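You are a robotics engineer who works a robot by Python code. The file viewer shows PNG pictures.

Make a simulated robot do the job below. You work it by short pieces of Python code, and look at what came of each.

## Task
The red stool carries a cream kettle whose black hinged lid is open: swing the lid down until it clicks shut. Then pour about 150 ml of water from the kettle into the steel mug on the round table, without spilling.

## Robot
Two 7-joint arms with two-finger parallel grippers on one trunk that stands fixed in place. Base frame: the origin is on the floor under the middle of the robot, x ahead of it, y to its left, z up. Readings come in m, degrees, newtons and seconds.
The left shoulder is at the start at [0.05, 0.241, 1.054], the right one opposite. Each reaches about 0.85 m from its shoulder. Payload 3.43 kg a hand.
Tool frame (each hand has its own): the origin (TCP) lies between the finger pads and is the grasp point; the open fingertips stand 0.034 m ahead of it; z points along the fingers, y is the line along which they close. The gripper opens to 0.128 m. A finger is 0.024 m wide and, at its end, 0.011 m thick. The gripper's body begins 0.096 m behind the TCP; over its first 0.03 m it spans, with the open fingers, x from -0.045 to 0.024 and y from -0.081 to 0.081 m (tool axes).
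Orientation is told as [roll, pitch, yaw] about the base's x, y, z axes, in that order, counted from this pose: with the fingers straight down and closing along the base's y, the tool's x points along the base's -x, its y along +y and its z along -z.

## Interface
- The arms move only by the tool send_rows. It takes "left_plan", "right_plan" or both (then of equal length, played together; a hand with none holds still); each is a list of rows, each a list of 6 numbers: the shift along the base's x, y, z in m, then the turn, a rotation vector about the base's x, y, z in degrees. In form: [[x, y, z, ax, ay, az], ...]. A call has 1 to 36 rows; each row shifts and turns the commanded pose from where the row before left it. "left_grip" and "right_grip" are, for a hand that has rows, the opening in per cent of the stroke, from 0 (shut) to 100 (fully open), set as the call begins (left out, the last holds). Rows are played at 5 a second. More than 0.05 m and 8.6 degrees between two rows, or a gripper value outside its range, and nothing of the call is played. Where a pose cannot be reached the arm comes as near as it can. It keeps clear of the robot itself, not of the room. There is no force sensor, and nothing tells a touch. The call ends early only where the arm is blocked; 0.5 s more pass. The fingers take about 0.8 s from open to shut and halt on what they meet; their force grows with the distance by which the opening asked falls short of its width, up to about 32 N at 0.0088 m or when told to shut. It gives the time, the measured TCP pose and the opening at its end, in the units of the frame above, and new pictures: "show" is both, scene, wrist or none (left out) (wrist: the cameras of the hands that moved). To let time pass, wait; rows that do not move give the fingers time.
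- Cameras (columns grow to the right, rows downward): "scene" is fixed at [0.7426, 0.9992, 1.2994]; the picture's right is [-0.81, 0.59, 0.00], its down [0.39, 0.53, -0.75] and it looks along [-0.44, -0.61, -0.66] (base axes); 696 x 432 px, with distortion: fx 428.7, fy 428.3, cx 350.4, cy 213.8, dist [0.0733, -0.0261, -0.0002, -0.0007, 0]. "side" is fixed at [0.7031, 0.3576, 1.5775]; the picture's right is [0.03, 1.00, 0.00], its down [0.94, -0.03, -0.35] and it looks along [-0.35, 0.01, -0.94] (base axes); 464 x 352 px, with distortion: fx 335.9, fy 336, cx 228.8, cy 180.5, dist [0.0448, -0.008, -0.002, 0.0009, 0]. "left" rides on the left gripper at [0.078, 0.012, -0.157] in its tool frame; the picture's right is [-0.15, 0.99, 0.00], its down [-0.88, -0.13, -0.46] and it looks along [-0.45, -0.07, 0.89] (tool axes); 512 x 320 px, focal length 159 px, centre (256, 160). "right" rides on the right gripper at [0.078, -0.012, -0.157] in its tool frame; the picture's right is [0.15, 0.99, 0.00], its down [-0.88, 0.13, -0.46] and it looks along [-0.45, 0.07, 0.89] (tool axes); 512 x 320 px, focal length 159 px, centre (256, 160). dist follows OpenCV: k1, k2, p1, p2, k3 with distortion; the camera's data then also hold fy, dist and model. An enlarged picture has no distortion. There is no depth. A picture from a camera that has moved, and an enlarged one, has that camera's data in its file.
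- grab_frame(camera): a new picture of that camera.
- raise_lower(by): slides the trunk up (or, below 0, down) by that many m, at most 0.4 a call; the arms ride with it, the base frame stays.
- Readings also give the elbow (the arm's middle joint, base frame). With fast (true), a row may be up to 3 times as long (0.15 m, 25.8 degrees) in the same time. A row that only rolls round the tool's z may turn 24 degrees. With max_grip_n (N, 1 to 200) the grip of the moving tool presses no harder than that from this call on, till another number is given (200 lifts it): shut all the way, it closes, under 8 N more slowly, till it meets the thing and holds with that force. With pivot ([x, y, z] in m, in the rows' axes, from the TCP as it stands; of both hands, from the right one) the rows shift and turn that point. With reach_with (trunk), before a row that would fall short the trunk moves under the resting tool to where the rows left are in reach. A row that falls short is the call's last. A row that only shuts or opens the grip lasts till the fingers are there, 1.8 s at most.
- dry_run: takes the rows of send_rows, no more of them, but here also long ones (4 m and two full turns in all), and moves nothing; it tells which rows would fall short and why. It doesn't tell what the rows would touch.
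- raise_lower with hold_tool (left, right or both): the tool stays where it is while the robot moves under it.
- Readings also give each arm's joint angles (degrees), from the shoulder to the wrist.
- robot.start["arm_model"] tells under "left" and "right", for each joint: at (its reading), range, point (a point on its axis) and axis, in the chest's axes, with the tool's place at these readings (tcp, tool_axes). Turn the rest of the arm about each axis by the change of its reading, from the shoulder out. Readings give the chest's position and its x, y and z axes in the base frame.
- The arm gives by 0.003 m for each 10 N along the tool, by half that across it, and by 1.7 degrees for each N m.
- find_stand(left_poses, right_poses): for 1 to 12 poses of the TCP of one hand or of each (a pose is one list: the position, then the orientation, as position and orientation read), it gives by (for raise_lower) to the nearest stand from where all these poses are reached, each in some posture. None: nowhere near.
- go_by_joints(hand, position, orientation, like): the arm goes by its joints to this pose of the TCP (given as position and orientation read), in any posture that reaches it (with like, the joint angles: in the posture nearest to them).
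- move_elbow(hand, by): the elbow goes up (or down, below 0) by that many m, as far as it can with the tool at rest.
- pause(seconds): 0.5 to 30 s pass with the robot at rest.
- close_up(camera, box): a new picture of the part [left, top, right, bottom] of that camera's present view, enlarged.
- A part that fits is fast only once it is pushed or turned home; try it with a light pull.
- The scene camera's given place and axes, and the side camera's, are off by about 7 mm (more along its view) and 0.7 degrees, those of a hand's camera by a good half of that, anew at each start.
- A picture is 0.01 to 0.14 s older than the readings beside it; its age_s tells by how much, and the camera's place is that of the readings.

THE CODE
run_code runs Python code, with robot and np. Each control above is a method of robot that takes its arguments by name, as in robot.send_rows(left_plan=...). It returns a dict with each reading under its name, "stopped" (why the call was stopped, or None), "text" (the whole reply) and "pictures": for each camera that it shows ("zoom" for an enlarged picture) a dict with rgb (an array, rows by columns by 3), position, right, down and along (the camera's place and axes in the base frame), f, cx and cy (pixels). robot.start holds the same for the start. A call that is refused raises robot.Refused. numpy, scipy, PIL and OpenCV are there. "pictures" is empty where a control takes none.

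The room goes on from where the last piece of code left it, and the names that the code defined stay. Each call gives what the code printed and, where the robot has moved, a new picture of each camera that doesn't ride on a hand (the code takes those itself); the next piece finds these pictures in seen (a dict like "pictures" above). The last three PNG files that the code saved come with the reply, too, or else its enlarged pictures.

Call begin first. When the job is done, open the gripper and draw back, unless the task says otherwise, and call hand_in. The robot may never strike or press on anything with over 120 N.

Request:
begin()

```text
The code runs in /workdir/runs/start0.
time: 0.0
left_position: [0.3518, 0.5186, 0.9182]
left_orientation: [0.0, -0.1, -0.1]
left_finger_gap: 0.1281
left_joint angles: [13.4, 102.9, -6.3, 100.3, 103.7, -94.8, 8.7]
left_elbow: [0.0546, 0.5447, 1.1237]
right_position: [0.3718, 0.0058, 0.9262]
right_orientation: [0.1, 0.0, -0.1]
right_finger_gap: 0.1278
right_joint angles: [108.4, 13.3, -89.6, 100.6, -71.6, 91.1, -92.4]
right_elbow: [0.3383, -0.2924, 1.1516]
trunk travel left (down, up): [-0.225, 0.176]
chest position: [0.0002, 0.0001, 1.0537]
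chest axes: [[1.0, 0.0, 0.0], [0.0, 1.0, 0.0], [0.0, 0.0, 1.0]]
at 0 s; pictures: scene, side
```

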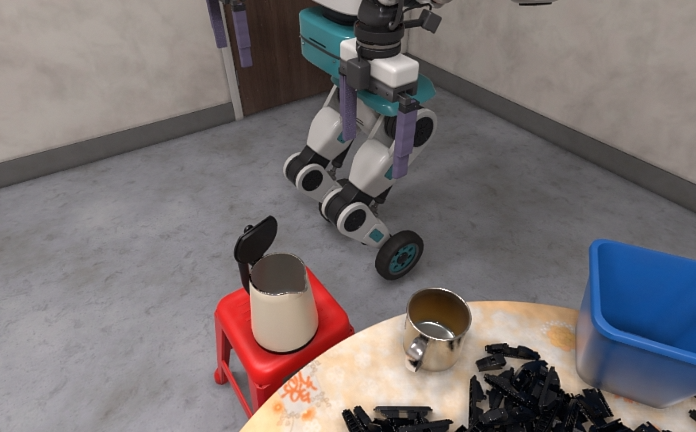

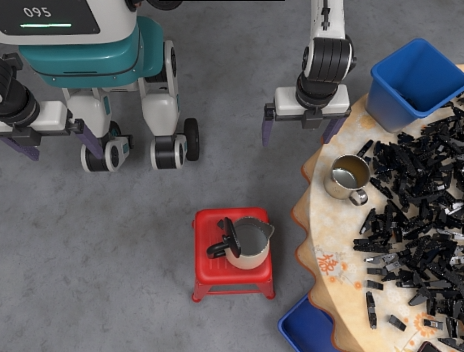

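```python
from PIL import Image
print(robot.start.keys())
print(robot.start['arm_model'])
def save(p,name):
    Image.fromarray(p['rgb']).save(name)
r=robot.close_up(camera='scene',box=[200,195,380,375]); zs=r['pictures']['zoom']; save(zs,'a.png')
print({k:v for k,v in zs.items() if k!='rgb'}, zs['rgb'].shape)
r=robot.close_up(camera='side',box=[180,195,300,315]); zd=r['pictures']['zoom']; save(zd,'b.png')
print({k:v for k,v in zd.items() if k!='rgb'}, zd['rgb'].shape)
r=robot.grab_frame(camera='left'); pl=r['pictures']['left']; save(pl,'c.png')
print(r['text'])
```

```text
dict_keys(['stopped', 'text', 'time', 'left_position', 'left_orientation', 'left_finger_gap', 'left_joint angles', 'left_elbow', 'right_position', 'right_orientation', 'right_finger_gap', 'right_joint angles', 'right_elbow', 'trunk travel left (down, up)', 'chest position', 'chest axes', 'pictures', 'arm_model'])
{'left': {'at': [13.37, 102.91, -6.34, 100.3, 103.72, -94.82, 8.68], 'range': [[-66.0, 170.0], [-23.0, 147.0], [-147.0, 147.0], [2.0, 144.0], [-164.0, 164.0], [-115.0, 115.0], [-172.0, 172.0]], 'point': [[0.05, 0.1767, 0.0], [0.05, 0.2411, 0.0], [0.0452, 0.3318, 0.0202], [0.0538, 0.5438, 0.0699], [0.1509, 0.5487, 0.0827], [0.3519, 0.518, 0.0999], [0.3519, 0.518, 0.0449]], 'axis': [[0.0, -1.0, 0.0], [0.9729, 0.0, 0.2312], [0.0517, -0.9747, -0.2174], [0.1166, 0.2221, -0.968], [-0.9851, 0.1501, -0.0842], [-0.1506, -0.9886, 0.0], [-0.0002, 0.0, 1.0]], 'slides': [False, False, False, False, False, False, False], 'tcp': [0.3519, 0.518, -0.1361], 'tool_axes': [[-1.0, -0.0002, -0.0002], [-0.0002, 1.0, 0.0], [0.0002, 0.0, -1.0]]}, 'right': {'at': [108.35, 13.31, -89.63, 100.59, -71.64, 91.1, -92.38], 'range': [[-66.0, 170.0], [-23.0, 147.0], [-147.0, 147.0], [2.0, 144.0], [-164.0, 164.0], [-115.0, 115.0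], [-172.0, 172.0]], 'point': [[0.05, -0.1768, 0.0], [0.05, -0.2412, 0.0], [0.1359, -0.2626, 0.0285], [0.3407, -0.293, 0.0966], [0.3637, -0.1981, 0.1049], [0.3725, 0.0057, 0.1092], [0.3725, 0.0058, 0.0542]], 'axis': [[0.0, -1.0, 0.0], [0.3149, 0.0, -0.9491], [0.9236, -0.2302, 0.3064], [-0.3163, -0.0063, 0.9486], [0.0429, 0.9989, 0.0209], [-0.9991, 0.043, -0.0008], [0.0009, 0.0018, -1.0]], 'slides': [False, False, False, False, False, False, False], 'tcp': [0.3727, 0.0061, -0.1268], 'tool_axes': [[-1.0, 0.0014, -0.0009], [0.0014, 1.0, 0.0018], [0.0009, 0.0018, -1.0]]}}
{'position': array([0.7426, 0.9992, 1.2994]), 'right': array([-0.8095,  0.5871,  0.    ]), 'down': array([ 0.3876,  0.5345, -0.7511]), 'along': array([-0.4409, -0.608 , -0.6602]), 'f': 1042.0, 'cx': 492.9, 'cy': 45.7, 'age_s': 0.046} (434, 696, 3)
{'position': array([0.7031, 0.3576, 1.5775]), 'right': array([0.0328, 0.9995, 0.    ]), 'down': array([ 0.9374, -0.0307, -0.3469]), 'along': array([-0.3467,  0.0114, -0.9379]), 'f': 997.5, 'cx': 199.0, 'cy': -43.2, 'age_s': 0.046} (354, 464, 3)
taken
at 0 s; pictures: a.png, b.png, c.png
```

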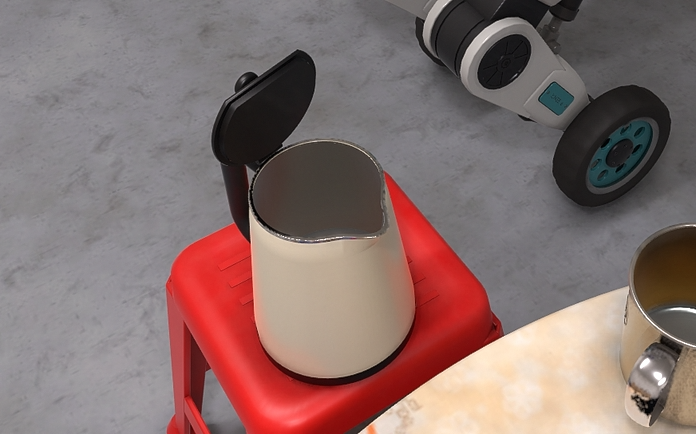

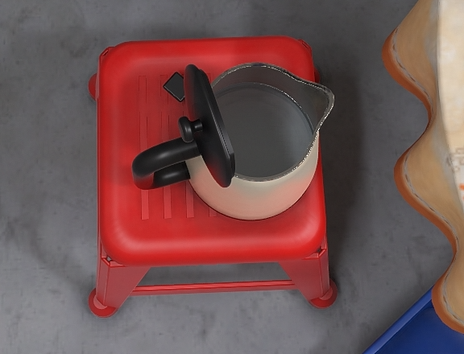

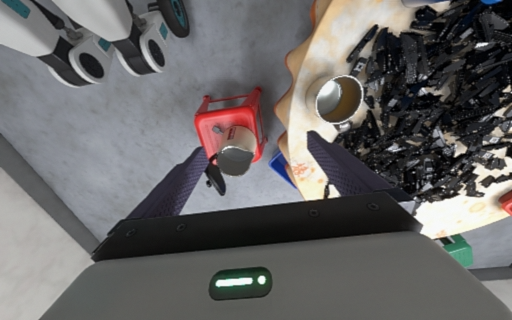

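```python
r=robot.close_up(camera='scene',box=[380,275,500,385]); zs2=r['pictures']['zoom']; save(zs2,'a.png')
print({k:v for k,v in zs2.items() if k!='rgb'}, zs2['rgb'].shape)
r=robot.close_up(camera='side',box=[305,145,395,215]); zd2=r['pictures']['zoom']; save(zd2,'b.png')
print({k:v for k,v in zd2.items() if k!='rgb'}, zd2['rgb'].shape)
r=robot.grab_frame(camera='right'); pr=r['pictures']['right']; save(pr,'c.png')
print({k:v for k,v in pr.items() if k!='rgb'})
print({k:v for k,v in pl.items() if k!='rgb'})
def ray(p,u,v):
    f=p['f']; fy=p.get('fy',f)
    x=(u-p['cx'])/f; y=(v-p['cy'])/fy
    if p.get('dist') is not None:
        import cv2
        K=np.array([[f,0,p['cx']],[0,fy,p['cy']],[0,0,1]])
        x,y=cv2.undistortPoints(np.array([[[u,v]]],float),K,np.array(p['dist'],float)).ravel()
    d=np.array(p['along'])+x*np.array(p['right'])+y*np.array(p['down'])
    return np.array(p['position'],float),d/np.linalg.norm(d)
def tri(*obs):
    A=np.zeros((3,3));b=np.zeros(3);R=[]
    for p,u,v in obs:
        o,d=ray(p,u,v);M=np.eye(3)-np.outer(d,d);A+=M;b+=M@o;R.append((o,M))
    X=np.linalg.solve(A,b)
    return X.round(4),[round(float(np.linalg.norm(M@(X-o))),4) for o,M in R]
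def atz(p,u,v,z):
    o,d=ray(p,u,v); return o+d*(z-o[2])/d[2]
def proj(p,X):
    X=np.atleast_2d(X)-np.array(p['position'])
    x=X@np.array(p['right']);y=X@np.array(p['down']);z=X@np.array(p['along'])
    x=x/z;y=y/z
    if p.get('dist') is not None:
        k1,k2,p1,p2,k3=p['dist'];r2=x*x+y*y;s=1+k1*r2+k2*r2*r2+k3*r2**3
        x,y=x*s+2*p1*x*y+p2*(r2+2*x*x),y*s+p1*(r2+2*y*y)+2*p2*x*y
    return np.c_[p['cx']+p['f']*x,p['cy']+p.get('fy',p['f'])*y]
print('spout',tri((zs,382,235),(zd,333,94)))
print('knob',tri((zs,245,80),(zd,185,129)))
```

```text
{'position': array([0.7426, 0.9992, 1.2994]), 'right': array([-0.8095,  0.5871,  0.    ]), 'down': array([ 0.3876,  0.5345, -0.7511]), 'along': array([-0.4409, -0.608 , -0.6602]), 'f': 1710.4, 'cx': -6.4, 'cy': -242.3, 'age_s': 0.046} (434, 696, 3)
{'position': array([0.7031, 0.3576, 1.5775]), 'right': array([0.0328, 0.9995, 0.    ]), 'down': array([ 0.9374, -0.0307, -0.3469]), 'along': array([-0.3467,  0.0114, -0.9379]), 'f': 1705.6, 'cx': -378.1, 'cy': 179.4, 'age_s': 0.046} (354, 464, 3)
{'position': array([ 0.2968, -0.0075,  1.0824]), 'right': array([-1.446e-01,  9.895e-01,  5.000e-04]), 'down': array([0.8803, 0.1284, 0.4567]), 'along': array([ 0.4519,  0.0665, -0.8896]), 'f': 158.9, 'cx': 256.0, 'cy': 160.0, 'age_s': 0.016}
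{'position': array([0.2755, 0.5301, 1.0752]), 'right': array([ 0.1457,  0.9894, -0.0011]), 'down': array([ 0.8802, -0.129 ,  0.4568]), 'along': array([ 0.4518, -0.0676, -0.8895]), 'f': 158.9, 'cx': 256.0, 'cy': 160.0, 'age_s': 0.041}
spout (array([0.4929, 0.4974, 0.6022]), [0.0009, 0.0009])
knob (array([0.536 , 0.3509, 0.6911]), [0.0025, 0.0025])
at 0 s; pictures: a.png, b.png, c.png
```

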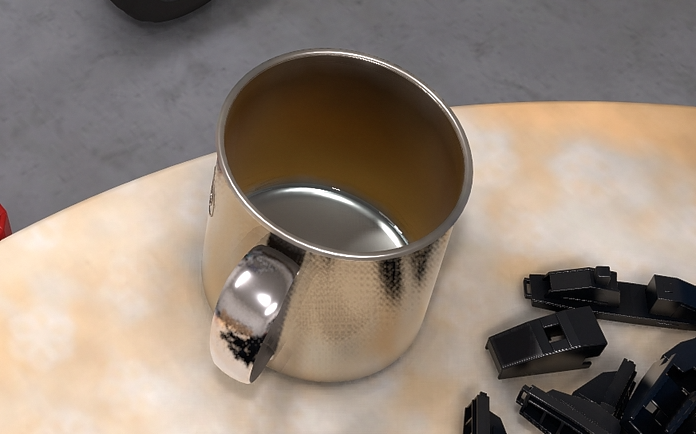

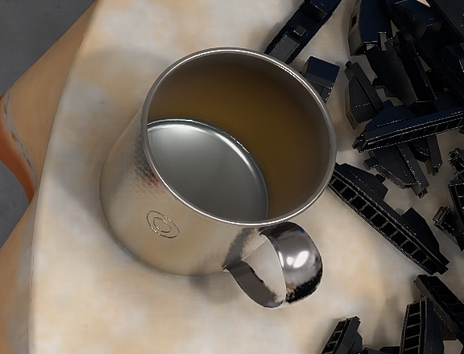

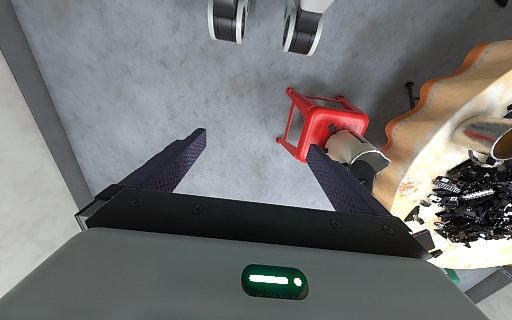

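```python
from scipy.optimize import least_squares
def fitcirc(obs,x0):
    def res(q):
        out=[]
        for p,pts in obs:
            for u,v in pts:
                X=atz(p,u,v,q[2]); out.append(np.hypot(X[0]-q[0],X[1]-q[1])-q[3])
        return out
    s=least_squares(res,x0); return s.x.round(4),np.abs(s.fun).max().round(4)
print('mug rim',fitcirc([(zs2,[(218,145),(322,48),(472,178),(370,258),(250,72),(420,88),(440,233),(270,228)]),(zd2,[(143,125),(225,48),(336,150),(255,224),(170,68),(300,80),(310,202),(175,190)])],[.42,.64,.8,.05]))
print('kettle rim',fitcirc([(zs,[(249,195),(325,140),(270,157),(365,149),(265,227),(300,241)]),(zd,[(255,64),(222,74),(255,180),(290,171),(311,148)])],[.52,.42,.6,.05]))
def zoom(cam,box,name):
    r=robot.close_up(camera=cam,box=box); p=r['pictures']['zoom']; save(p,name); return p
zs3=zoom('scene',[215,205,325,315],'a.png')
zd3=zoom('side',[200,208,282,276],'b.png')
zl=zoom('left',[180,100,280,200],'c.png')
```

```text
mug rim (array([0.3521, 0.7225, 0.671 , 0.0545]), np.float64(0.0024))
kettle rim (array([0.5157, 0.4226, 0.6074, 0.0576]), np.float64(0.0026))
at 0 s; pictures: a.png, b.png, c.png
```

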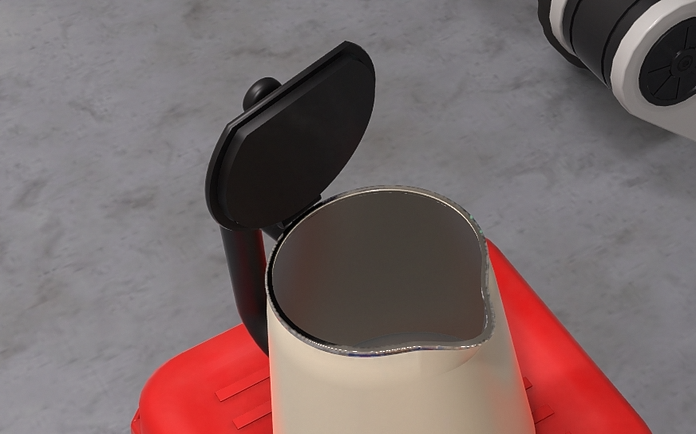

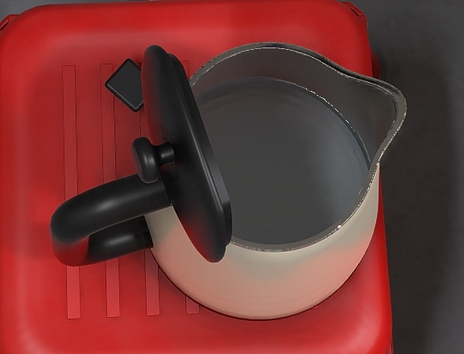

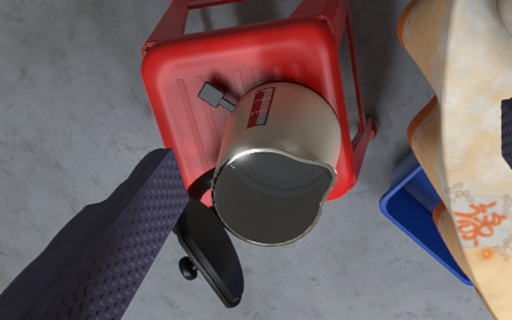

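```python
from scipy.spatial.transform import Rotation as Rot
R0=np.diag([-1.,1,-1])
def o2R(o): return Rot.from_euler('xyz',o,degrees=True).as_matrix()@R0
def R2o(R): return Rot.from_matrix(R@R0).as_euler('xyz',degrees=True)
S=dict(robot.start)
CMD={h:[np.array(S[h+'_position'],float),o2R(S[h+'_orientation'])] for h in('left','right')}
def upd(r):
    for k,v in r.items():
        if k not in('pictures','text'): S[k]=v
    return r
def cur(h='left'): return np.array(S[h+'_position'],float),o2R(S[h+'_orientation'])
def rows_to(p0,Ra,p1,Rb,step=0.03,ang=6,n=None):
    dp=np.array(p1)-p0; rv=Rot.from_matrix(Rb@Ra.T).as_rotvec(degrees=True)
    if n is None: n=max(1,int(np.ceil(max(np.linalg.norm(dp)/step,np.linalg.norm(rv)/ang))))
    return [list(map(float,np.r_[dp/n,rv/n]))]*n
def st(h='left'):
    print('t',S['time'],h,S[h+'_position'],S[h+'_orientation'],'gap',S[h+'_finger_gap'],'q',S[h+'_joint angles'],'elb',S[h+'_elbow'],'chest',S['chest position'],'stopped',S['stopped'])
def send(h,rows,**kw):
    for i in range(0,len(rows),36):
        r=upd(robot.send_rows(**{h+'_plan':rows[i:i+36]},**kw))
        if r['stopped']: print('STOPPED',r['text']); break
    return r
def move(h,p,R=None,step=0.03,ang=6,grip=None,dry=False,**kw):
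    p0,Ra=cur(h)
    if R is None: R=Ra
    rows=rows_to(p0,Ra,p,R,step,ang)
    if dry:
        print(robot.dry_run(**{h+'_plan':rows[:36]})['text']); return
    if grip is not None: kw[h+'_grip']=grip
    r=send(h,rows,**kw); st(h); return r
def grab(cam,name=None):
    p=robot.grab_frame(camera=cam)['pictures'][cam]
    if name: save(p,name)
    return p
def zoomat(cam,X,half,name,ref=None):
    p=ref or grab(cam); u,v=proj(p,X)[0]; H,W=p['rgb'].shape[:2]; hv=half*H/W
    u=min(max(u,half),W-half); v=min(max(v,hv),H-hv)
    return zoom(cam,[int(u-half),int(v-hv),int(u+half),int(v+hv)],name)
r=move('left',[0.56,0.44,0.83],o2R([0,0,0]))
print(r['text'])
pl2=grab('left','a.png')
zl2=zoomat('left',[0.52,0.40,0.58],75,'b.png',pl2)
```

```text
t 2.1 left [0.5615, 0.4389, 0.83] [0.0, 0.0, -0.1] gap 0.1281 q [-62.5, 139.4, 33.5, 59.9, 128.7, -71.5, 2.2] elb [0.272, 0.4334, 1.1497] chest [-0.0007, -0.0, 1.0527] stopped None
time: 2.1
left_position: [0.5615, 0.4389, 0.83]
left_orientation: [0.0, 0.0, -0.1]
left_finger_gap: 0.1281
left_joint angles: [-62.5, 139.4, 33.5, 59.9, 128.7, -71.5, 2.2]
left_elbow: [0.272, 0.4334, 1.1497]
right_position: [0.3715, 0.0059, 0.9264]
right_orientation: [0.1, -0.1, -0.1]
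right_finger_gap: 0.1278
right_joint angles: [108.5, 13.3, -89.5, 100.5, -71.5, 91.2, -92.4]
right_elbow: [0.3418, -0.2932, 1.1514]
left joints allow a turn about the tool's z of: [170.0, -170.0]
trunk travel left (down, up): [-0.225, 0.176]
chest position: [-0.0007, -0.0, 1.0527]
chest axes: [[1.0, -0.0001, 0.0004], [0.0001, 1.0, -0.0001], [-0.0004, 0.0001, 1.0]]
at 2 s; pictures: scene, side, a.png, b.png
```

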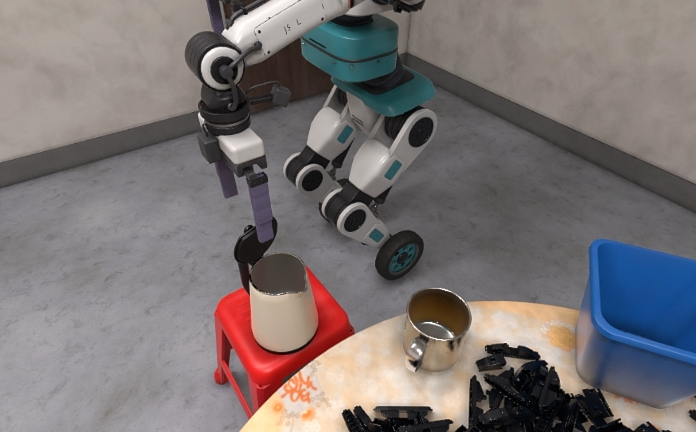

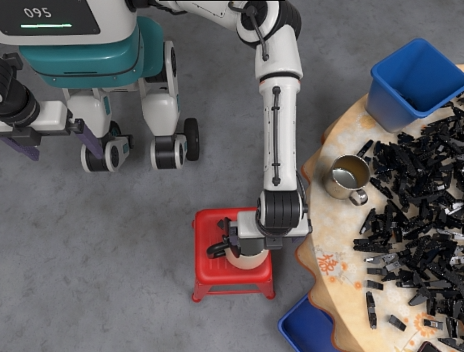

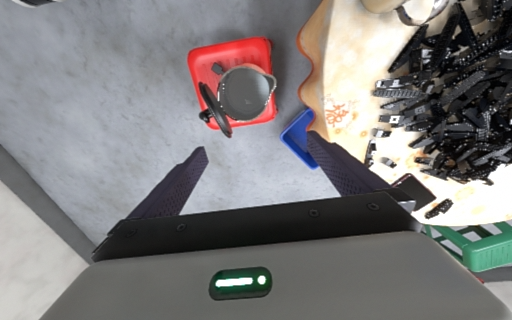

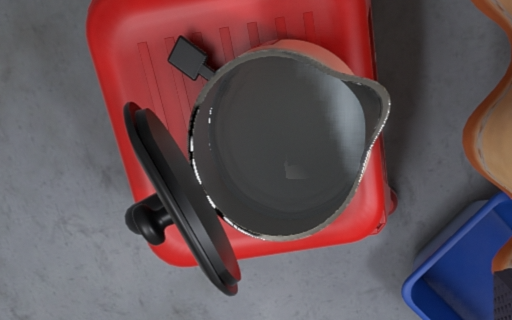

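```python
AM=robot.start['arm_model']
def fk(h,q,chest=None,allp=False):
    m=AM[h]; R=np.eye(3); t=np.zeros(3); pts=[]
    for i in range(7):
        a=np.array(m['axis'][i]); a=a/np.linalg.norm(a); p=np.array(m['point'][i])
        pts.append(R@p+t)
        Ri=Rot.from_rotvec(a*np.radians(q[i]-m['at'][i])).as_matrix()
        t=t+R@(p-Ri@p); R=R@Ri
    c=np.array(chest if chest is not None else S['chest position'])
    P=R@np.array(m['tcp'])+t+c; Rt=R@np.array(m['tool_axes']).T
    return (P,Rt,np.array(pts)+c) if allp else (P,Rt)
P,Rt=fk('left',S['left_joint angles']); print(P,R2o(Rt))
zl3=zoomat('left',[0.516,0.42,0.58],45,'a.png',pl2)
a=zl3['rgb'].astype(float); a=np.clip((a-30)*2.5,0,255).astype(np.uint8)
Image.fromarray(a).resize((1024,640),Image.LANCZOS).save('a.png')
a=zd3['rgb'].astype(float); a=np.clip((a-20)*2.2,0,255).astype(np.uint8)
Image.fromarray(a).resize((928,708),Image.LANCZOS).save('b.png')
a=zl['rgb'].astype(float); a=np.clip((a-20)*2.0,0,255).astype(np.uint8)
Image.fromarray(a).resize((1024,640),Image.LANCZOS).save('c.png')
```

```text
[0.55988167 0.43872067 0.8295781 ] [-0.07285031  0.20467697  0.02479407]
at 2 s; pictures: a.png, b.png, c.png
```

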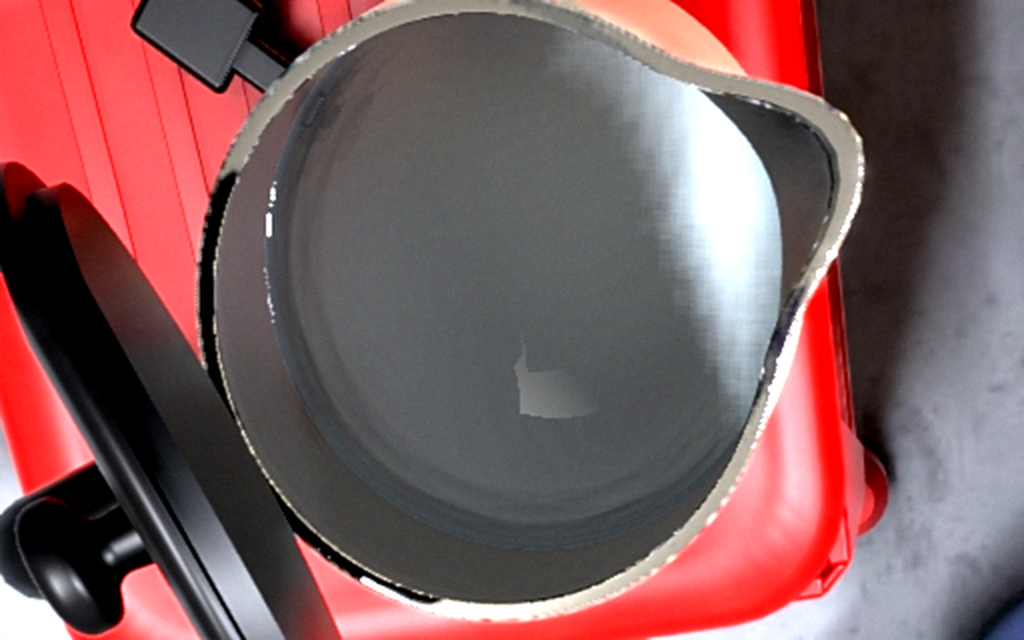

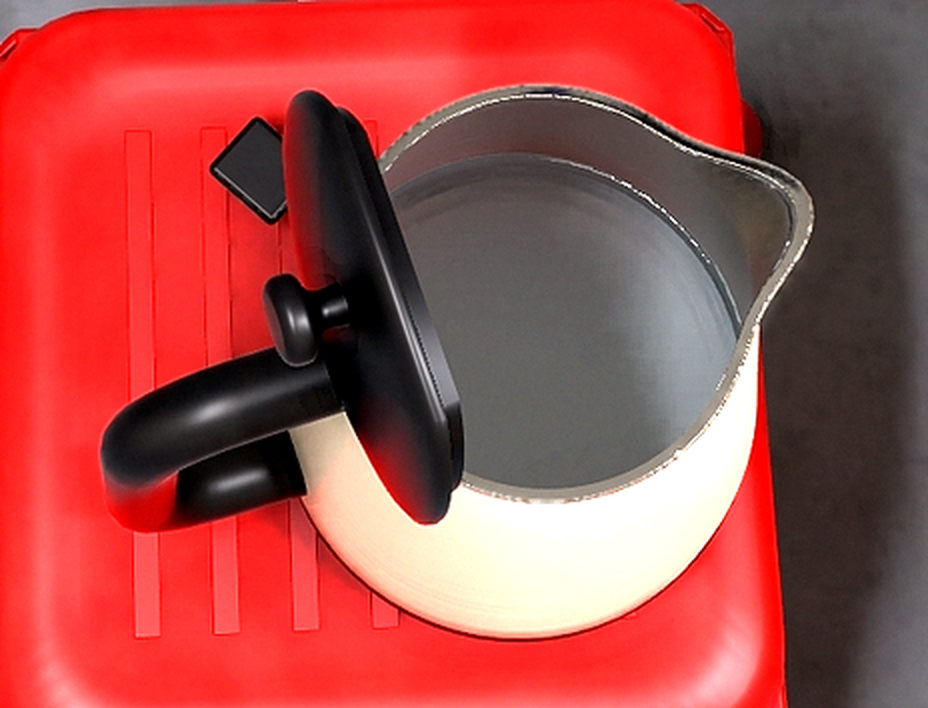

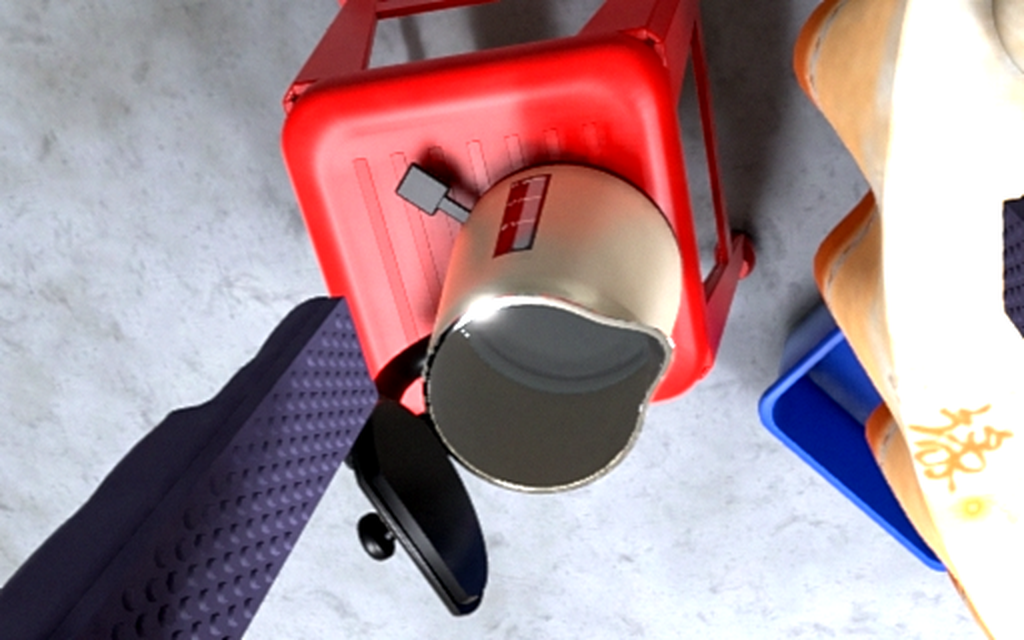

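```python
h2=lambda L:[((u+.5)/2-.5,(v+.5)/2-.5) for u,v in L]
print('rim outer',fitcirc([(zl3,h2([(198,290),(225,165),(300,58),(260,478),(370,587),(500,620),(620,592),(715,520)])),(zd3,h2([(400,142),(470,95),(540,85),(470,487),(550,503),(650,478),(705,430)])),(zl,h2([(424,385),(440,335),(490,298),(450,455),(535,492),(610,470)])),(zs3,[(266,280),(290,225),(385,185),(455,205),(290,332),(350,355)])],[.52,.42,.6,.05]))
print('water',fitcirc([(zl3,h2([(266,240),(290,130),(275,335),(350,470),(450,533),(540,550),(650,525),(720,465),(782,260)])),(zd3,h2([(400,183),(450,162),(515,153),(600,172),(680,225),(725,285)])),(zl,h2([(470,345),(520,382),(570,393),(620,382)]))],[.52,.42,.5,.06]))
print('spout',tri((zs3,487,339),(zd3,404,98),(zl3,430,66),(zl,337,171)))
print('switch',tri((zd3,129,85),(zl3,97,14),(zl,211,95)))
print('knob',tri((zd3,143,160),(zl3,25,282),(zl,187,268),(zs3,262,94)))
move('left',[0.40,0.33,0.66],o2R([0,-45,10]),dry=True)
```

```text
rim outer (array([0.5143, 0.4178, 0.6007, 0.0591]), np.float64(0.0047))
water (array([0.5146, 0.4167, 0.4554, 0.0726]), np.float64(0.0047))
spout (array([0.491 , 0.4952, 0.6014]), [0.0006, 0.0025, 0.0031, 0.0008])
switch (array([0.44  , 0.3374, 0.4312]), [0.0027, 0.0026, 0.0015])
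knob (array([0.5337, 0.3473, 0.6847]), [0.0048, 0.0034, 0.0012, 0.002])
left hand would fall short: row 9 (row 9: joint 1 at its end (1 is at the shoulder); short by 0.026 m and 5.0 degrees; another posture of the arm reaches the last pose; with reach_with the robot looks for a place from which the rows are in reach)
at 2 s; pictures: scene, side
```

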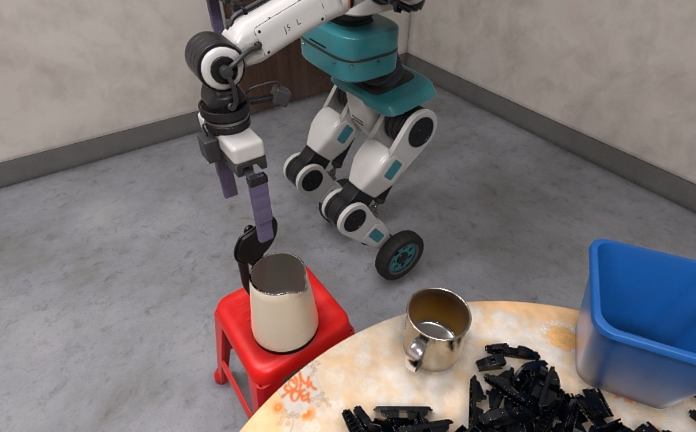

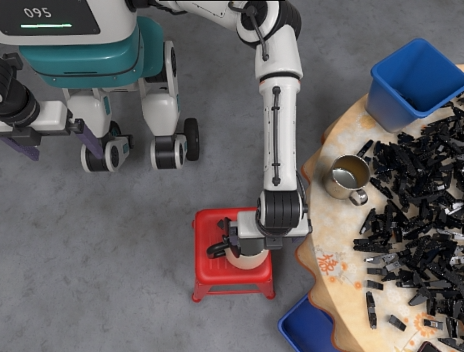

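```python
def ik(h,P,R,q0,chest=None,w=0.002,qref=None):
    rg=np.array(AM[h]['range']); qref=np.array(q0 if qref is None else qref,float)
    def res(q):
        p,r=fk(h,q,chest)
        return np.r_[(p-P)*10,Rot.from_matrix(r@R.T).as_rotvec()*3,w*np.radians(q-qref)]
    s=least_squares(res,np.clip(q0,rg[:,0]+2.1,rg[:,1]-2.1),bounds=(rg[:,0]+2,rg[:,1]-2),max_nfev=60)
    p,r=fk(h,s.x,chest)
    return s.x,np.linalg.norm(p-P),np.degrees(np.linalg.norm(Rot.from_matrix(r@R.T).as_rotvec()))
def iks(h,P,R,chest=None,n=14):
    rg=np.array(AM[h]['range']); rs=np.random.RandomState(0); out=[]
    for i in range(n):
        q,e,a=ik(h,np.array(P),R,rs.uniform(rg[:,0]*.7+rg[:,1]*.3,rg[:,1]*.7+rg[:,0]*.3),chest)
        if e<.002 and a<1:
            out.append((np.minimum(q-rg[:,0],rg[:,1]-q).min(),q))
    out.sort(key=lambda x:-x[0])
    for m,q in out[:6]: print(round(m),q.round(0),'elbow',fk(h,q,chest,True)[2][3].round(2))
    return out
import time
t=time.time()
o=iks('left',[0.40,0.33,0.64],o2R([0,-50,10]))
print(time.time()-t)
o=iks('left',[0.40,0.33,0.64],o2R([0,-50,10]),chest=[0,0,0.9])
```

```text
19 [-27.   0.  12. 125.   5. -48.   1.] elbow [-0.07  0.25  0.77]
19 [-28.  10.   6. 125.   1. -48.  14.] elbow [-0.08  0.3   0.77]
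19 [-29.  30.  -5. 125.  -7. -49.  42.] elbow [-0.06  0.39  0.81]
19 [-26.  44. -14. 125. -12. -51.  60.] elbow [-0.03  0.45  0.84]
19 [-25.  45. -16. 125. -13. -52.  62.] elbow [-0.03  0.46  0.84]
19 [-25.  45. -16. 125. -13. -52.  62.] elbow [-0.03  0.46  0.84]
3.214628219604492
at 2 s; pictures: none, as the robot has not moved
```

```python
move('left',[0.48,0.44,0.92],o2R([0,0,0]))
q,e,a=ik('left',np.array([0.52,0.35,0.86]),o2R([0,-50,10]),[-10,44,-14,125,-12,-51,60]); print(q,e,a)
r=upd(robot.go_by_joints(hand='left',position=[0.52,0.35,0.86],orientation=[0,-50,10],like=list(map(float,q)))); st()
move('left',[0.40,0.33,0.64],o2R([0,-50,10]),dry=True)
```

```text
t 3.7 left [0.478, 0.4414, 0.9192] [0.0, -0.2, -0.1] gap 0.1281 q [-36.5, 128.7, 26.1, 83.0, 122.7, -78.6, 10.5] elb [0.1838, 0.4776, 1.2019] chest [-0.0009, -0.0013, 1.0522] stopped None
[ 18.69792481  52.09105135 -11.92114401 127.45693795  28.33988507
 -83.69310612  43.64512642] 1.9582367663626252e-07 5.0190763857036745e-05
t 6.7 left [0.5195, 0.3499, 0.8603] [-0.1, -50.2, 10.1] gap 0.1281 q [20.7, 57.8, -17.4, 127.8, 29.7, -80.4, 49.5] elb [0.1286, 0.4982, 0.9017] chest [0.0003, 0.0, 1.0549] stopped None
every row is in reach
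at 7 s; pictures: scene, side
```

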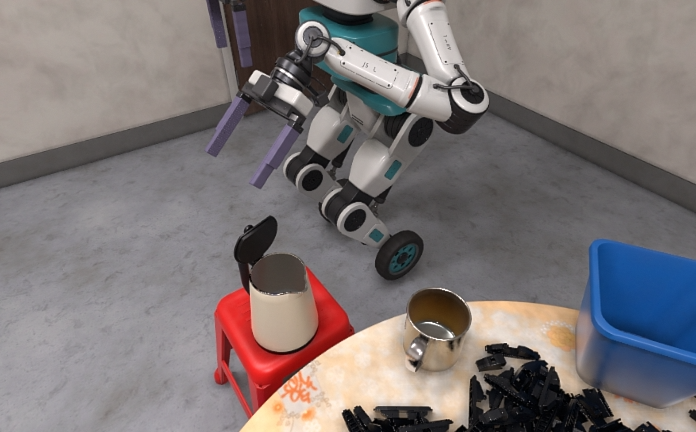

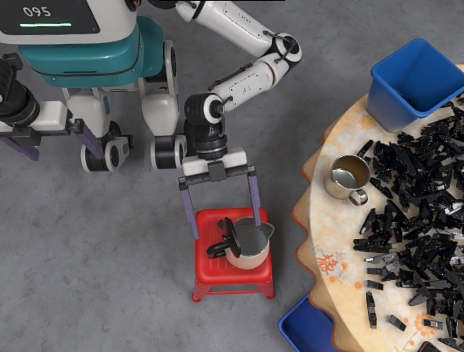

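```python
move('left',[0.41,0.32,0.72],o2R([0,-45,15]))
pl3=grab('left'); zl4=zoomat('left',[0.52,0.39,0.55],80,'c.png',pl3)
move('left',[0.38,0.32,0.59],o2R([0,-45,15]))
pl4=grab('left','a.png'); zl5=zoomat('left',[0.52,0.39,0.56],110,'b.png',pl4)
```

```text
t 8.6 left [0.4102, 0.3198, 0.7191] [0.0, -45.0, 14.9] gap 0.1281 q [-8.5, 56.4, -22.8, 136.7, 3.7, -75.6, 67.6] elb [0.0425, 0.4958, 0.874] chest [0.0004, 0.0, 1.0544] stopped None
t 10.1 left [0.3818, 0.3217, 0.5906] [0.0, -45.0, 14.9] gap 0.1281 q [-17.7, 48.4, -30.4, 119.3, -16.6, -57.8, 76.0] elb [0.0016, 0.4657, 0.8453] chest [-0.0016, 0.0004, 1.0529] stopped None
at 10 s; pictures: scene, side, c.png, a.png, b.png
```

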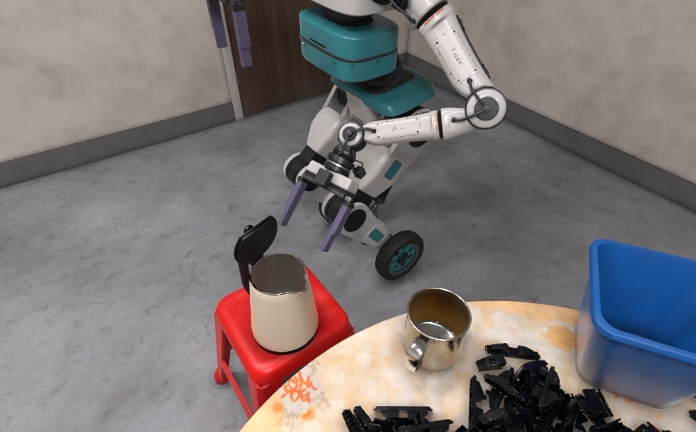

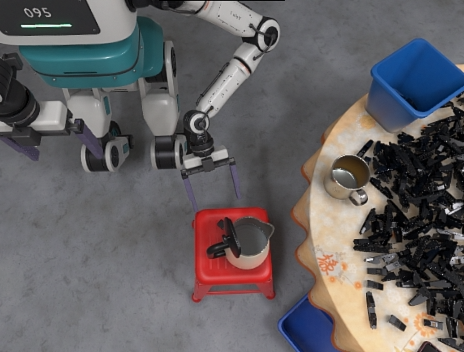

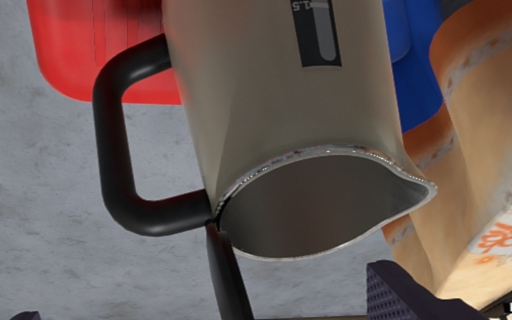

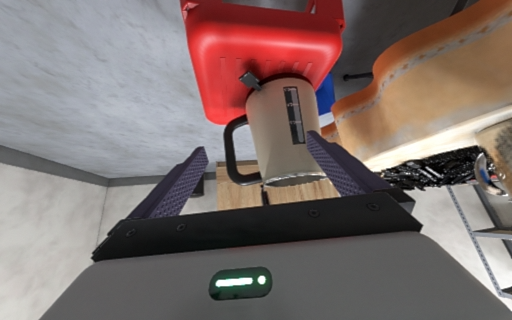

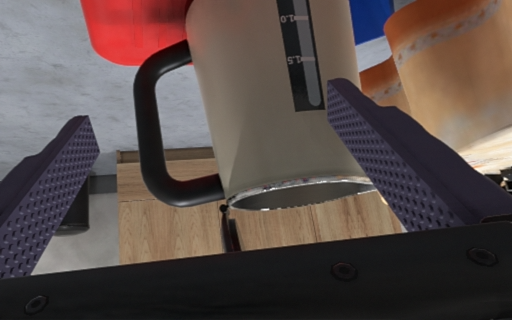

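```python
import cv2
zl6=zoom('left',[165,62,385,200],'a.png')
zg=zoom('left',[255,75,335,150],'c.png')
KC=np.array([0.5143,0.4178,0]); kyaw=np.radians(106.8); ku=np.array([np.cos(kyaw),np.sin(kyaw),0]); kz=np.array([0,0,1.]); kv=np.cross(kz,ku)
def rect(p,O,U,V,ur,vr,s=3000,grid=0.01,name=None,gain=1.0):
    us=np.arange(ur[0],ur[1],1/s); vs=np.arange(vr[1],vr[0],-1/s)
    UU,VV=np.meshgrid(us,vs); X=O+UU[...,None]*U+VV[...,None]*V
    uv=proj(p,X.reshape(-1,3)).reshape(*UU.shape,2).astype(np.float32)
    im=cv2.remap(p['rgb'],uv[...,0],uv[...,1],cv2.INTER_CUBIC)
    im=np.clip(im.astype(float)*gain,0,255).astype(np.uint8)
    if grid:
        ov=im.copy()
        for g in np.arange(np.ceil(ur[0]/grid),ur[1]/grid):
            x=int((g*grid-ur[0])*s); cv2.line(ov,(x,0),(x,im.shape[0]),(0,255,255) if g%5==0 else (0,140,0),1)
        for g in np.arange(np.ceil(vr[0]/grid),vr[1]/grid):
            y=int((vr[1]-g*grid)*s); cv2.line(ov,(0,y),(im.shape[1],y),(0,255,255) if g%5==0 else (0,140,0),1)
        im=cv2.addWeighted(im,.7,ov,.3,0)
        for g in np.arange(np.ceil(ur[0]/grid),ur[1]/grid):
            if g%5==0: cv2.putText(im,'%.3f'%(g*grid),(int((g*grid-ur[0])*s)+2,12),0,.45,(255,255,0),1)
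        for g in np.arange(np.ceil(vr[0]/grid),vr[1]/grid):
            if g%5==0: cv2.putText(im,'%.3f'%(g*grid),(2,int((vr[1]-g*grid)*s)-2),0,.45,(255,255,0),1)
    if name: Image.fromarray(im).save(name)
    return im
_=rect(zl6,KC,ku,kz,(-0.16,0.12),(0.37,0.66),name='b.png',gain=1.5)
print(zl6['position'])
```

```text
[0.218  0.2894 0.6461]
at 10 s; pictures: a.png, c.png, b.png
```

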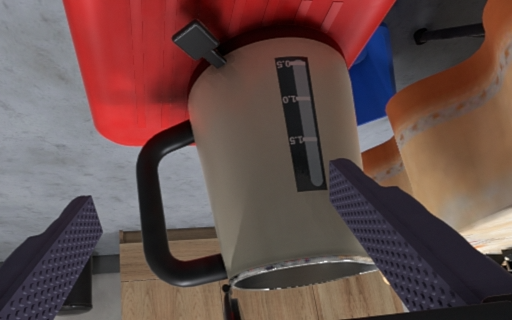

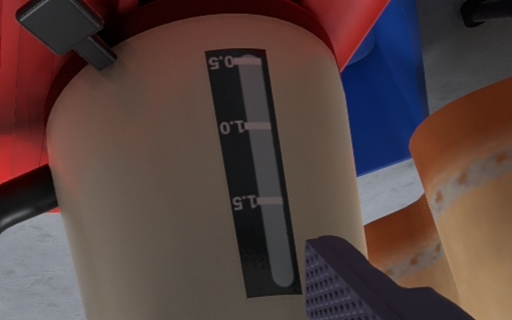

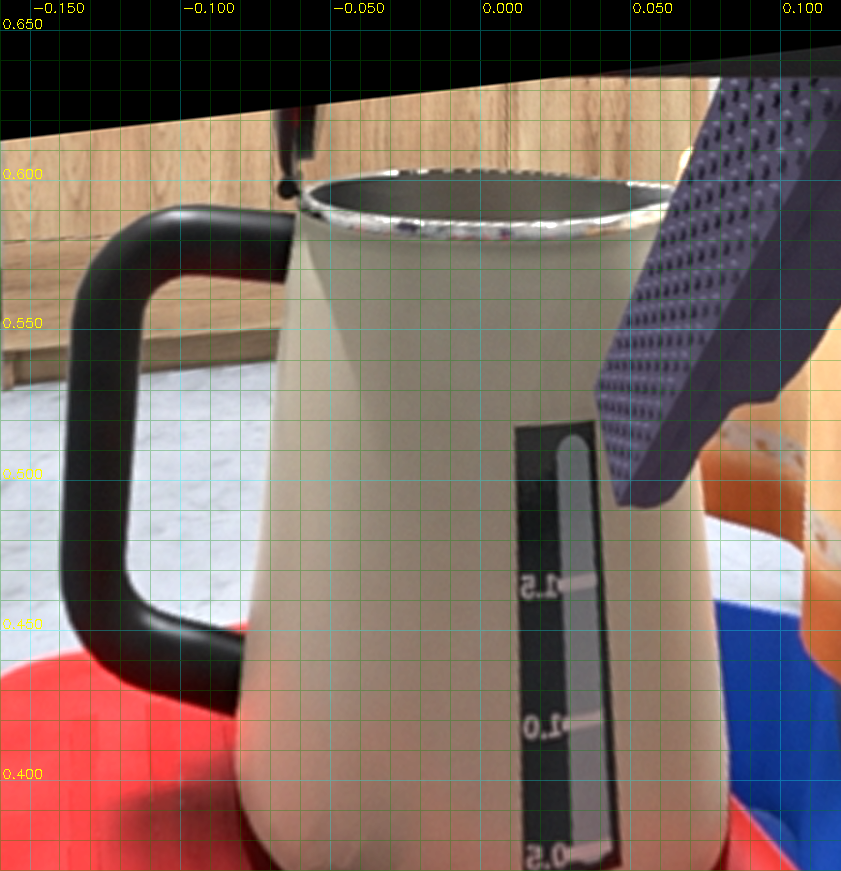

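```python
move('left',[0.40,0.32,0.70],o2R([0,-62,15]))
pl5=grab('left'); print(proj(pl5,[[0.53,0.36,0.65]]))
zl7=zoomat('left',[0.53,0.37,0.63],80,'a.png',pl5)
_=rect(zl7,KC,ku,kz,(-0.16,0.10),(0.54,0.75),name='b.png',gain=1.8,s=3500)
print(zl7['position'])
```

```text
t 11.2 left [0.3976, 0.3172, 0.6992] [-0.1, -61.6, 15.2] gap 0.1281 q [-23.6, 49.5, -25.0, 132.3, -32.7, -62.1, 80.0] elb [-0.0168, 0.4715, 0.8569] chest [-0.0004, -0.0003, 1.0543] stopped None
[[260.42376466 134.84931194]]
[0.2263 0.284  0.7065]
at 11 s; pictures: scene, side, a.png, b.png
```

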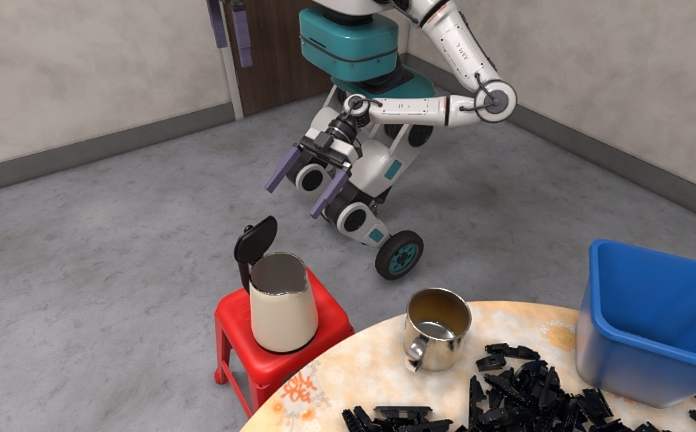

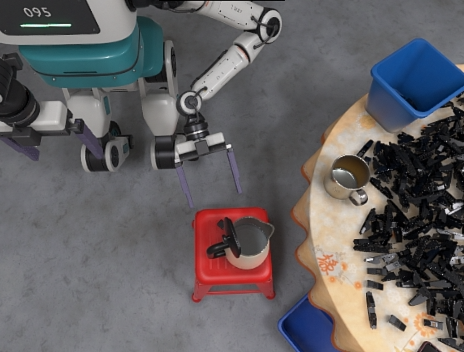

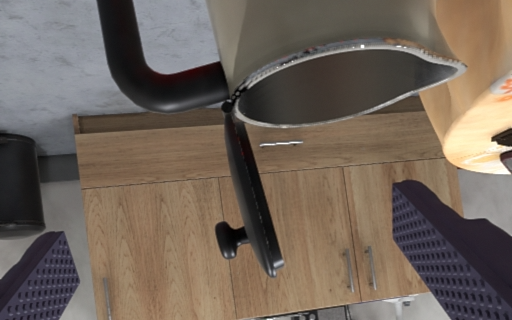

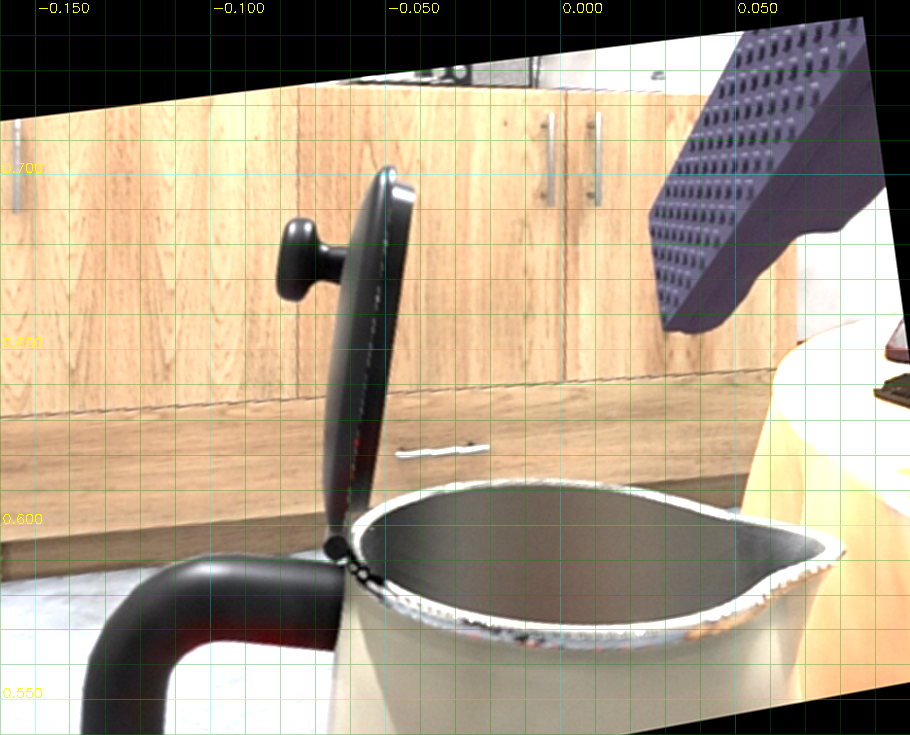

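```python
def Rk(psi,th):  # kettle frame columns: u,v,z
    return (Rot.from_euler('z',psi,degrees=True)*Rot.from_euler('y',th,degrees=True)).as_matrix()
LIP=np.array([0.080,0,0.594])
def Rtool_k(beta,away=True):
    b=np.radians(beta); z=np.array([np.sin(b),0,-np.cos(b)]); x=np.array([-np.cos(b),0,-np.sin(b)])
    if not away: x=-x
    return np.c_[x,np.cross(z,x),z]
def toolpose(L,psi,th,G,Rg):
    R=Rk(psi,th); return np.array(L)+R@(G-LIP),R@Rg
G=np.array([-0.126,0,0.507]); L0=KC+Rk(106.8,0)@LIP
MUG=np.array([0.350,0.720,0.668])
def chain(keys,Rg,q0,cz,n=3):
    q=np.array(q0,float); rg=np.array(AM['left']['range']); mid=rg.mean(1)
    for a,b in zip(keys[:-1],keys[1:]):
        for s in np.linspace(0,1,n+1)[1:]:
            k=np.array(a)*(1-s)+np.array(b)*s
            P,R=toolpose(k[:3],k[3],k[4],G,Rg)
            q,e,an=ik('left',P,R,q,[0,0,cz],qref=q*.9+mid*.1)
        print('  ',np.round(b,2),q.round(0),round(e,3),round(an,1),'elb',fk('left',q,[0,0,cz],True)[2][3].round(2))
for away in (True,False):
  Rg=Rtool_k(3,away)
  for cz in (0.95,):
    P,R=toolpose(L0,106.8,0,G,Rg); print('away',away,cz,P.round(3),R2o(R).round(0))
    o=iks('left',P,R,[0,0,cz],n=8)
    for psi in (150,175):
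        u=np.array([np.cos(np.radians(psi)),np.sin(np.radians(psi)),0]); Lp=MUG-0.02*u+[0,0,0.03]
        keys=[[*L0,106.8,0],[*(L0+[0,0,0.1]),106.8,0],[0.42,0.55,0.80,125,30],[*(Lp+[0,-0.03,0.08]),psi,50],[*Lp,psi,68],[*Lp,psi,80]]
        print(' psi',psi); chain(keys,Rg,o[0][1],cz)
```

```text
away True 0.95 [0.551 0.297 0.507] [  0.  -3. 107.]
42 [  66.   34.  -87.   61. -105.   73.  -45.] elbow [0.29 0.4  0.84]
34 [  57.   33.  -69.   61. -117.   81.  -48.] elbow [0.28 0.39 0.81]
31 [ 53.  31. -59.  61.  56. -84. 130.] elbow [0.28 0.39 0.79]
25 [ 47.  27. -44.  61.  45. -90. 126.] elbow [0.27 0.37 0.77]
19 [ 40.  18. -23.  61.  25. -96. 116.] elbow [0.26 0.33 0.73]
16 [ 38.  -1.  11.  61. -11. -99.  97.] elbow [0.26 0.24 0.72]
 psi 150
   [  0.49   0.49   0.69 106.8    0.  ] [  75.   40.  -86.   72. -101.   84.  -41.] 0.0 0.0 elb [0.29 0.43 0.89]
   [  0.42   0.55   0.8  125.    30.  ] [ 84.  63. -64.  80. -80.  88. -38.] 0.0 0.0 elb [0.21 0.51 0.94]
   [  0.37   0.68   0.78 150.    50.  ] [ 77.  77. -51.  58. -71.  80. -49.] 0.0 0.0 elb [0.14 0.54 0.94]
   [  0.37   0.71   0.7  150.    68.  ] [ 51.  86. -45.  52. -34.  69. -76.] 0.0 0.0 elb [0.08 0.55 0.94]
   [  0.37   0.71   0.7  150.    80.  ] [ 40.  92. -47.  50.  -7.  71. -90.] 0.0 0.0 elb [0.06 0.55 0.96]
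 psi 175
   [  0.49   0.49   0.69 106.8    0.  ] [  75.   40.  -86.   72. -101.   84.  -41.] 0.0 0.0 elb [0.29 0.43 0.89]
   [  0.42   0.55   0.8  125.    30.  ] [ 84.  63. -64.  80. -80.  88. -38.] 0.0 0.0 elb [0.21 0.51 0.94]
   [  0.37   0.69   0.78 175.    50.  ] [ 82.  74. -54.  49. -85.  70. -34.] 0.0 0.0 elb [0.15 0.53 0.95]
   [  0.37   0.72   0.7  175.    68.  ] [ 54.  91. -54.  59. -39.  43. -59.] 0.0 0.0 elb [0.07 0.55 0.95]
   [  0.37   0.72   0.7  175.    80.  ] [ 56. 100. -68.  67.  -1.  38. -86.] 0.0 0.0 elb [0.02 0.55 0.98]
away False 0.95 [0.551 0.297 0.507] [ -0.   3. -73.]
38 [  62.   34.  -78.   61. -110.   77.  134.] elbow [0.29 0.4  0.83]
35 [  59.   33.  -72.   61. -115.   80.  133.] elbow [0.28 0.39 0.81]
27 [ 49.  28. -49.  61.  49. -88. -53.] elbow [0.27 0.38 0.78]
26 [ 48.  28. -47.  61.  46. -89. -54.] elbow [0.27 0.37 0.77]
20 [ 41.  20. -27.  61.  29. -95. -62.] elbow [0.26 0.34 0.74]
17 [ 38.  12. -12.  61.  14. -98. -70.] elbow [0.25 0.3  0.72]
 psi 150
   [  0.49   0.49   0.69 106.8    0.  ] [  70.   39.  -76.   72. -107.   88.  138.] 0.0 0.0 elb [0.29 0.42 0.87]
   [  0.42   0.55   0.8  125.    30.  ] [ 79.  62. -57.  80. -83.  91. 143.] 0.0 0.0 elb [0.21 0.51 0.93]
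   [  0.37   0.68   0.78 150.    50.  ] [ 74.  76. -47.  58. -72.  80. 131.] 0.0 0.0 elb [0.14 0.54 0.94]
   [  0.37   0.71   0.7  150.    68.  ] [ 51.  86. -45.  52. -34.  69. 104.] 0.0 0.0 elb [0.08 0.55 0.94]
   [  0.37   0.71   0.7  150.    80.  ] [ 39.  92. -46.  50.  -7.  71.  90.] 0.0 0.0 elb [0.06 0.55 0.96]
 psi 175
   [  0.49   0.49   0.69 106.8    0.  ] [  70.   39.  -76.   72. -107.   88.  138.] 0.0 0.0 elb [0.29 0.42 0.87]
   [  0.42   0.55   0.8  125.    30.  ] [ 79.  62. -57.  80. -83.  91. 143.] 0.0 0.0 elb [0.21 0.51 0.93]
   [  0.37   0.69   0.78 175.    50.  ] [ 80.  73. -50.  49. -87.  71. 146.] 0.0 0.0 elb [0.16 0.53 0.94]
   [  0.37   0.72   0.7  175.    68.  ] [ 52.  91. -52.  59. -39.  43. 121.] 0.0 0.0 elb [0.07 0.55 0.95]
   [  0.37   0.72   0.7  175.    80.  ] [ 50. 101. -63.  67.   3.  38.  92.] 0.0 0.0 elb [0.02 0.55 0.98]
at 11 s; pictures: none, as the robot has not moved
```

```python
move('left',[0.41,0.34,0.80],o2R([0,-45,15]))
move('left',[0.48,0.38,0.98],o2R([0,-30,15]))
r=upd(robot.raise_lower(by=-0.10)); st(); st('right')
q,e,a=ik('left',np.array([0.48,0.36,0.84]),o2R([0,0,107]),[80,50,-80,90,-100,85,-40]); print(q,e,a)
r=upd(robot.go_by_joints(hand='left',position=[0.48,0.36,0.84],orientation=[0,0,107],like=list(map(float,q)))); st()
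```

```text
t 12.5 left [0.411, 0.3376, 0.7838] [0.0, -47.9, 15.0] gap 0.1281 q [-10.1, 64.2, -12.6, 143.9, 12.4, -78.7, 68.8] elb [0.0456, 0.5146, 0.9122] chest [-0.0004, -0.0003, 1.0545] stopped None
t 14.5 left [0.4791, 0.3797, 0.9791] [-0.2, -29.7, 14.8] gap 0.1281 q [65.1, 63.6, -31.7, 115.2, 67.6, -109.6, 49.0] elb [0.189, 0.5131, 1.004] chest [0.0, -0.0009, 1.0494] stopped None
t 16.2 left [0.4791, 0.3799, 0.8792] [-0.2, -29.9, 14.8] gap 0.1281 q [63.7, 63.9, -31.1, 115.8, 67.2, -108.8, 49.2] elb [0.1886, 0.5141, 0.9052] chest [0.0001, 0.0001, 0.9558] stopped None
t 16.2 right [0.3731, 0.0058, 0.8276] [0.1, -0.1, -0.1] gap 0.1278 q [108.2, 13.3, -89.6, 100.7, -71.8, 91.1, -92.3] elb [0.3393, -0.2922, 1.0526] chest [0.0001, 0.0001, 0.9558] stopped None
[ 98.29456719  58.38448934 -79.74138252  89.39779205 -85.64371393
 107.33002555 -40.91617254] 3.094174082968624e-06 0.000673318397782005
t 21.6 left [0.4807, 0.3602, 0.8402] [0.0, 0.2, 106.8] gap 0.1281 q [101.0, 58.6, -83.2, 89.1, -84.2, 106.1, -41.5] elb [0.2255, 0.497, 0.9877] chest [0.0007, -0.0007, 0.9528] stopped None
at 22 s; pictures: scene, side
```

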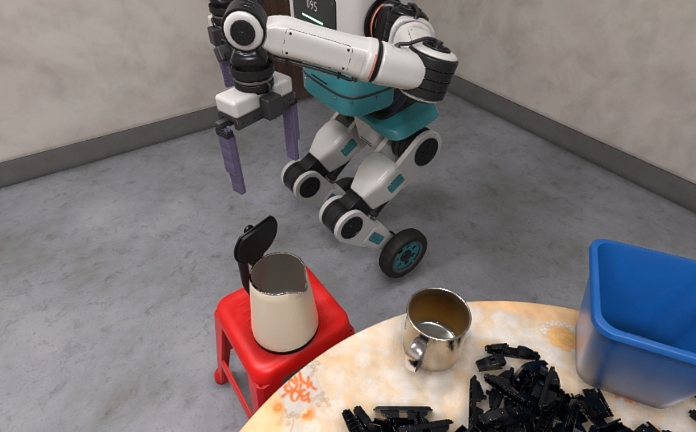

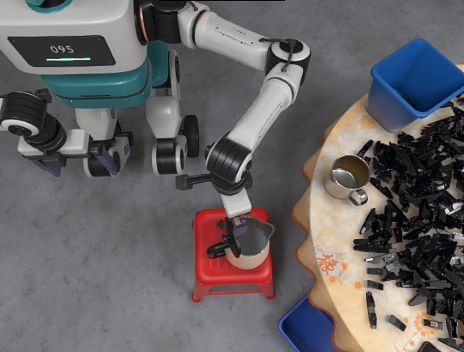

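```python
move('left',[0.34,0.70,0.80],o2R([0,0,107]))
pm1=grab('left'); zm1=zoomat('left',[0.352,0.722,0.63],55,'a.png',pm1)
move('left',[0.42,0.60,0.78],o2R([0,0,125]))
pm2=grab('left'); zm2=zoomat('left',[0.352,0.722,0.63],55,'b.png',pm2)
move('left',[0.53,0.42,0.80],o2R([0,0,107]))
pk1=grab('left'); zk1=zoomat('left',[0.53,0.38,0.57],80,'c.png',pk1)
```

```text
t 24.8 left [0.3393, 0.6986, 0.8013] [0.1, 0.1, 107.1] gap 0.1281 q [95.6, 86.1, -78.5, 59.8, -98.3, 104.9, -100.3] elb [0.0902, 0.5476, 0.9619] chest [0.0007, -0.0007, 0.9528] stopped None
t 26.2 left [0.4208, 0.6004, 0.7779] [-0.2, -0.5, 125.1] gap 0.1281 q [90.2, 78.7, -79.4, 71.9, -93.9, 100.3, -62.1] elb [0.1309, 0.5415, 0.9645] chest [0.0008, 0.0004, 0.9589] stopped None
t 28.1 left [0.5285, 0.4187, 0.8021] [-0.2, 0.2, 107.1] gap 0.1281 q [91.4, 55.0, -77.1, 72.0, -93.6, 103.4, -56.2] elb [0.2459, 0.4834, 0.9708] chest [0.0009, 0.0004, 0.9589] stopped None
at 28 s; pictures: scene, side, a.png, b.png, c.png
```

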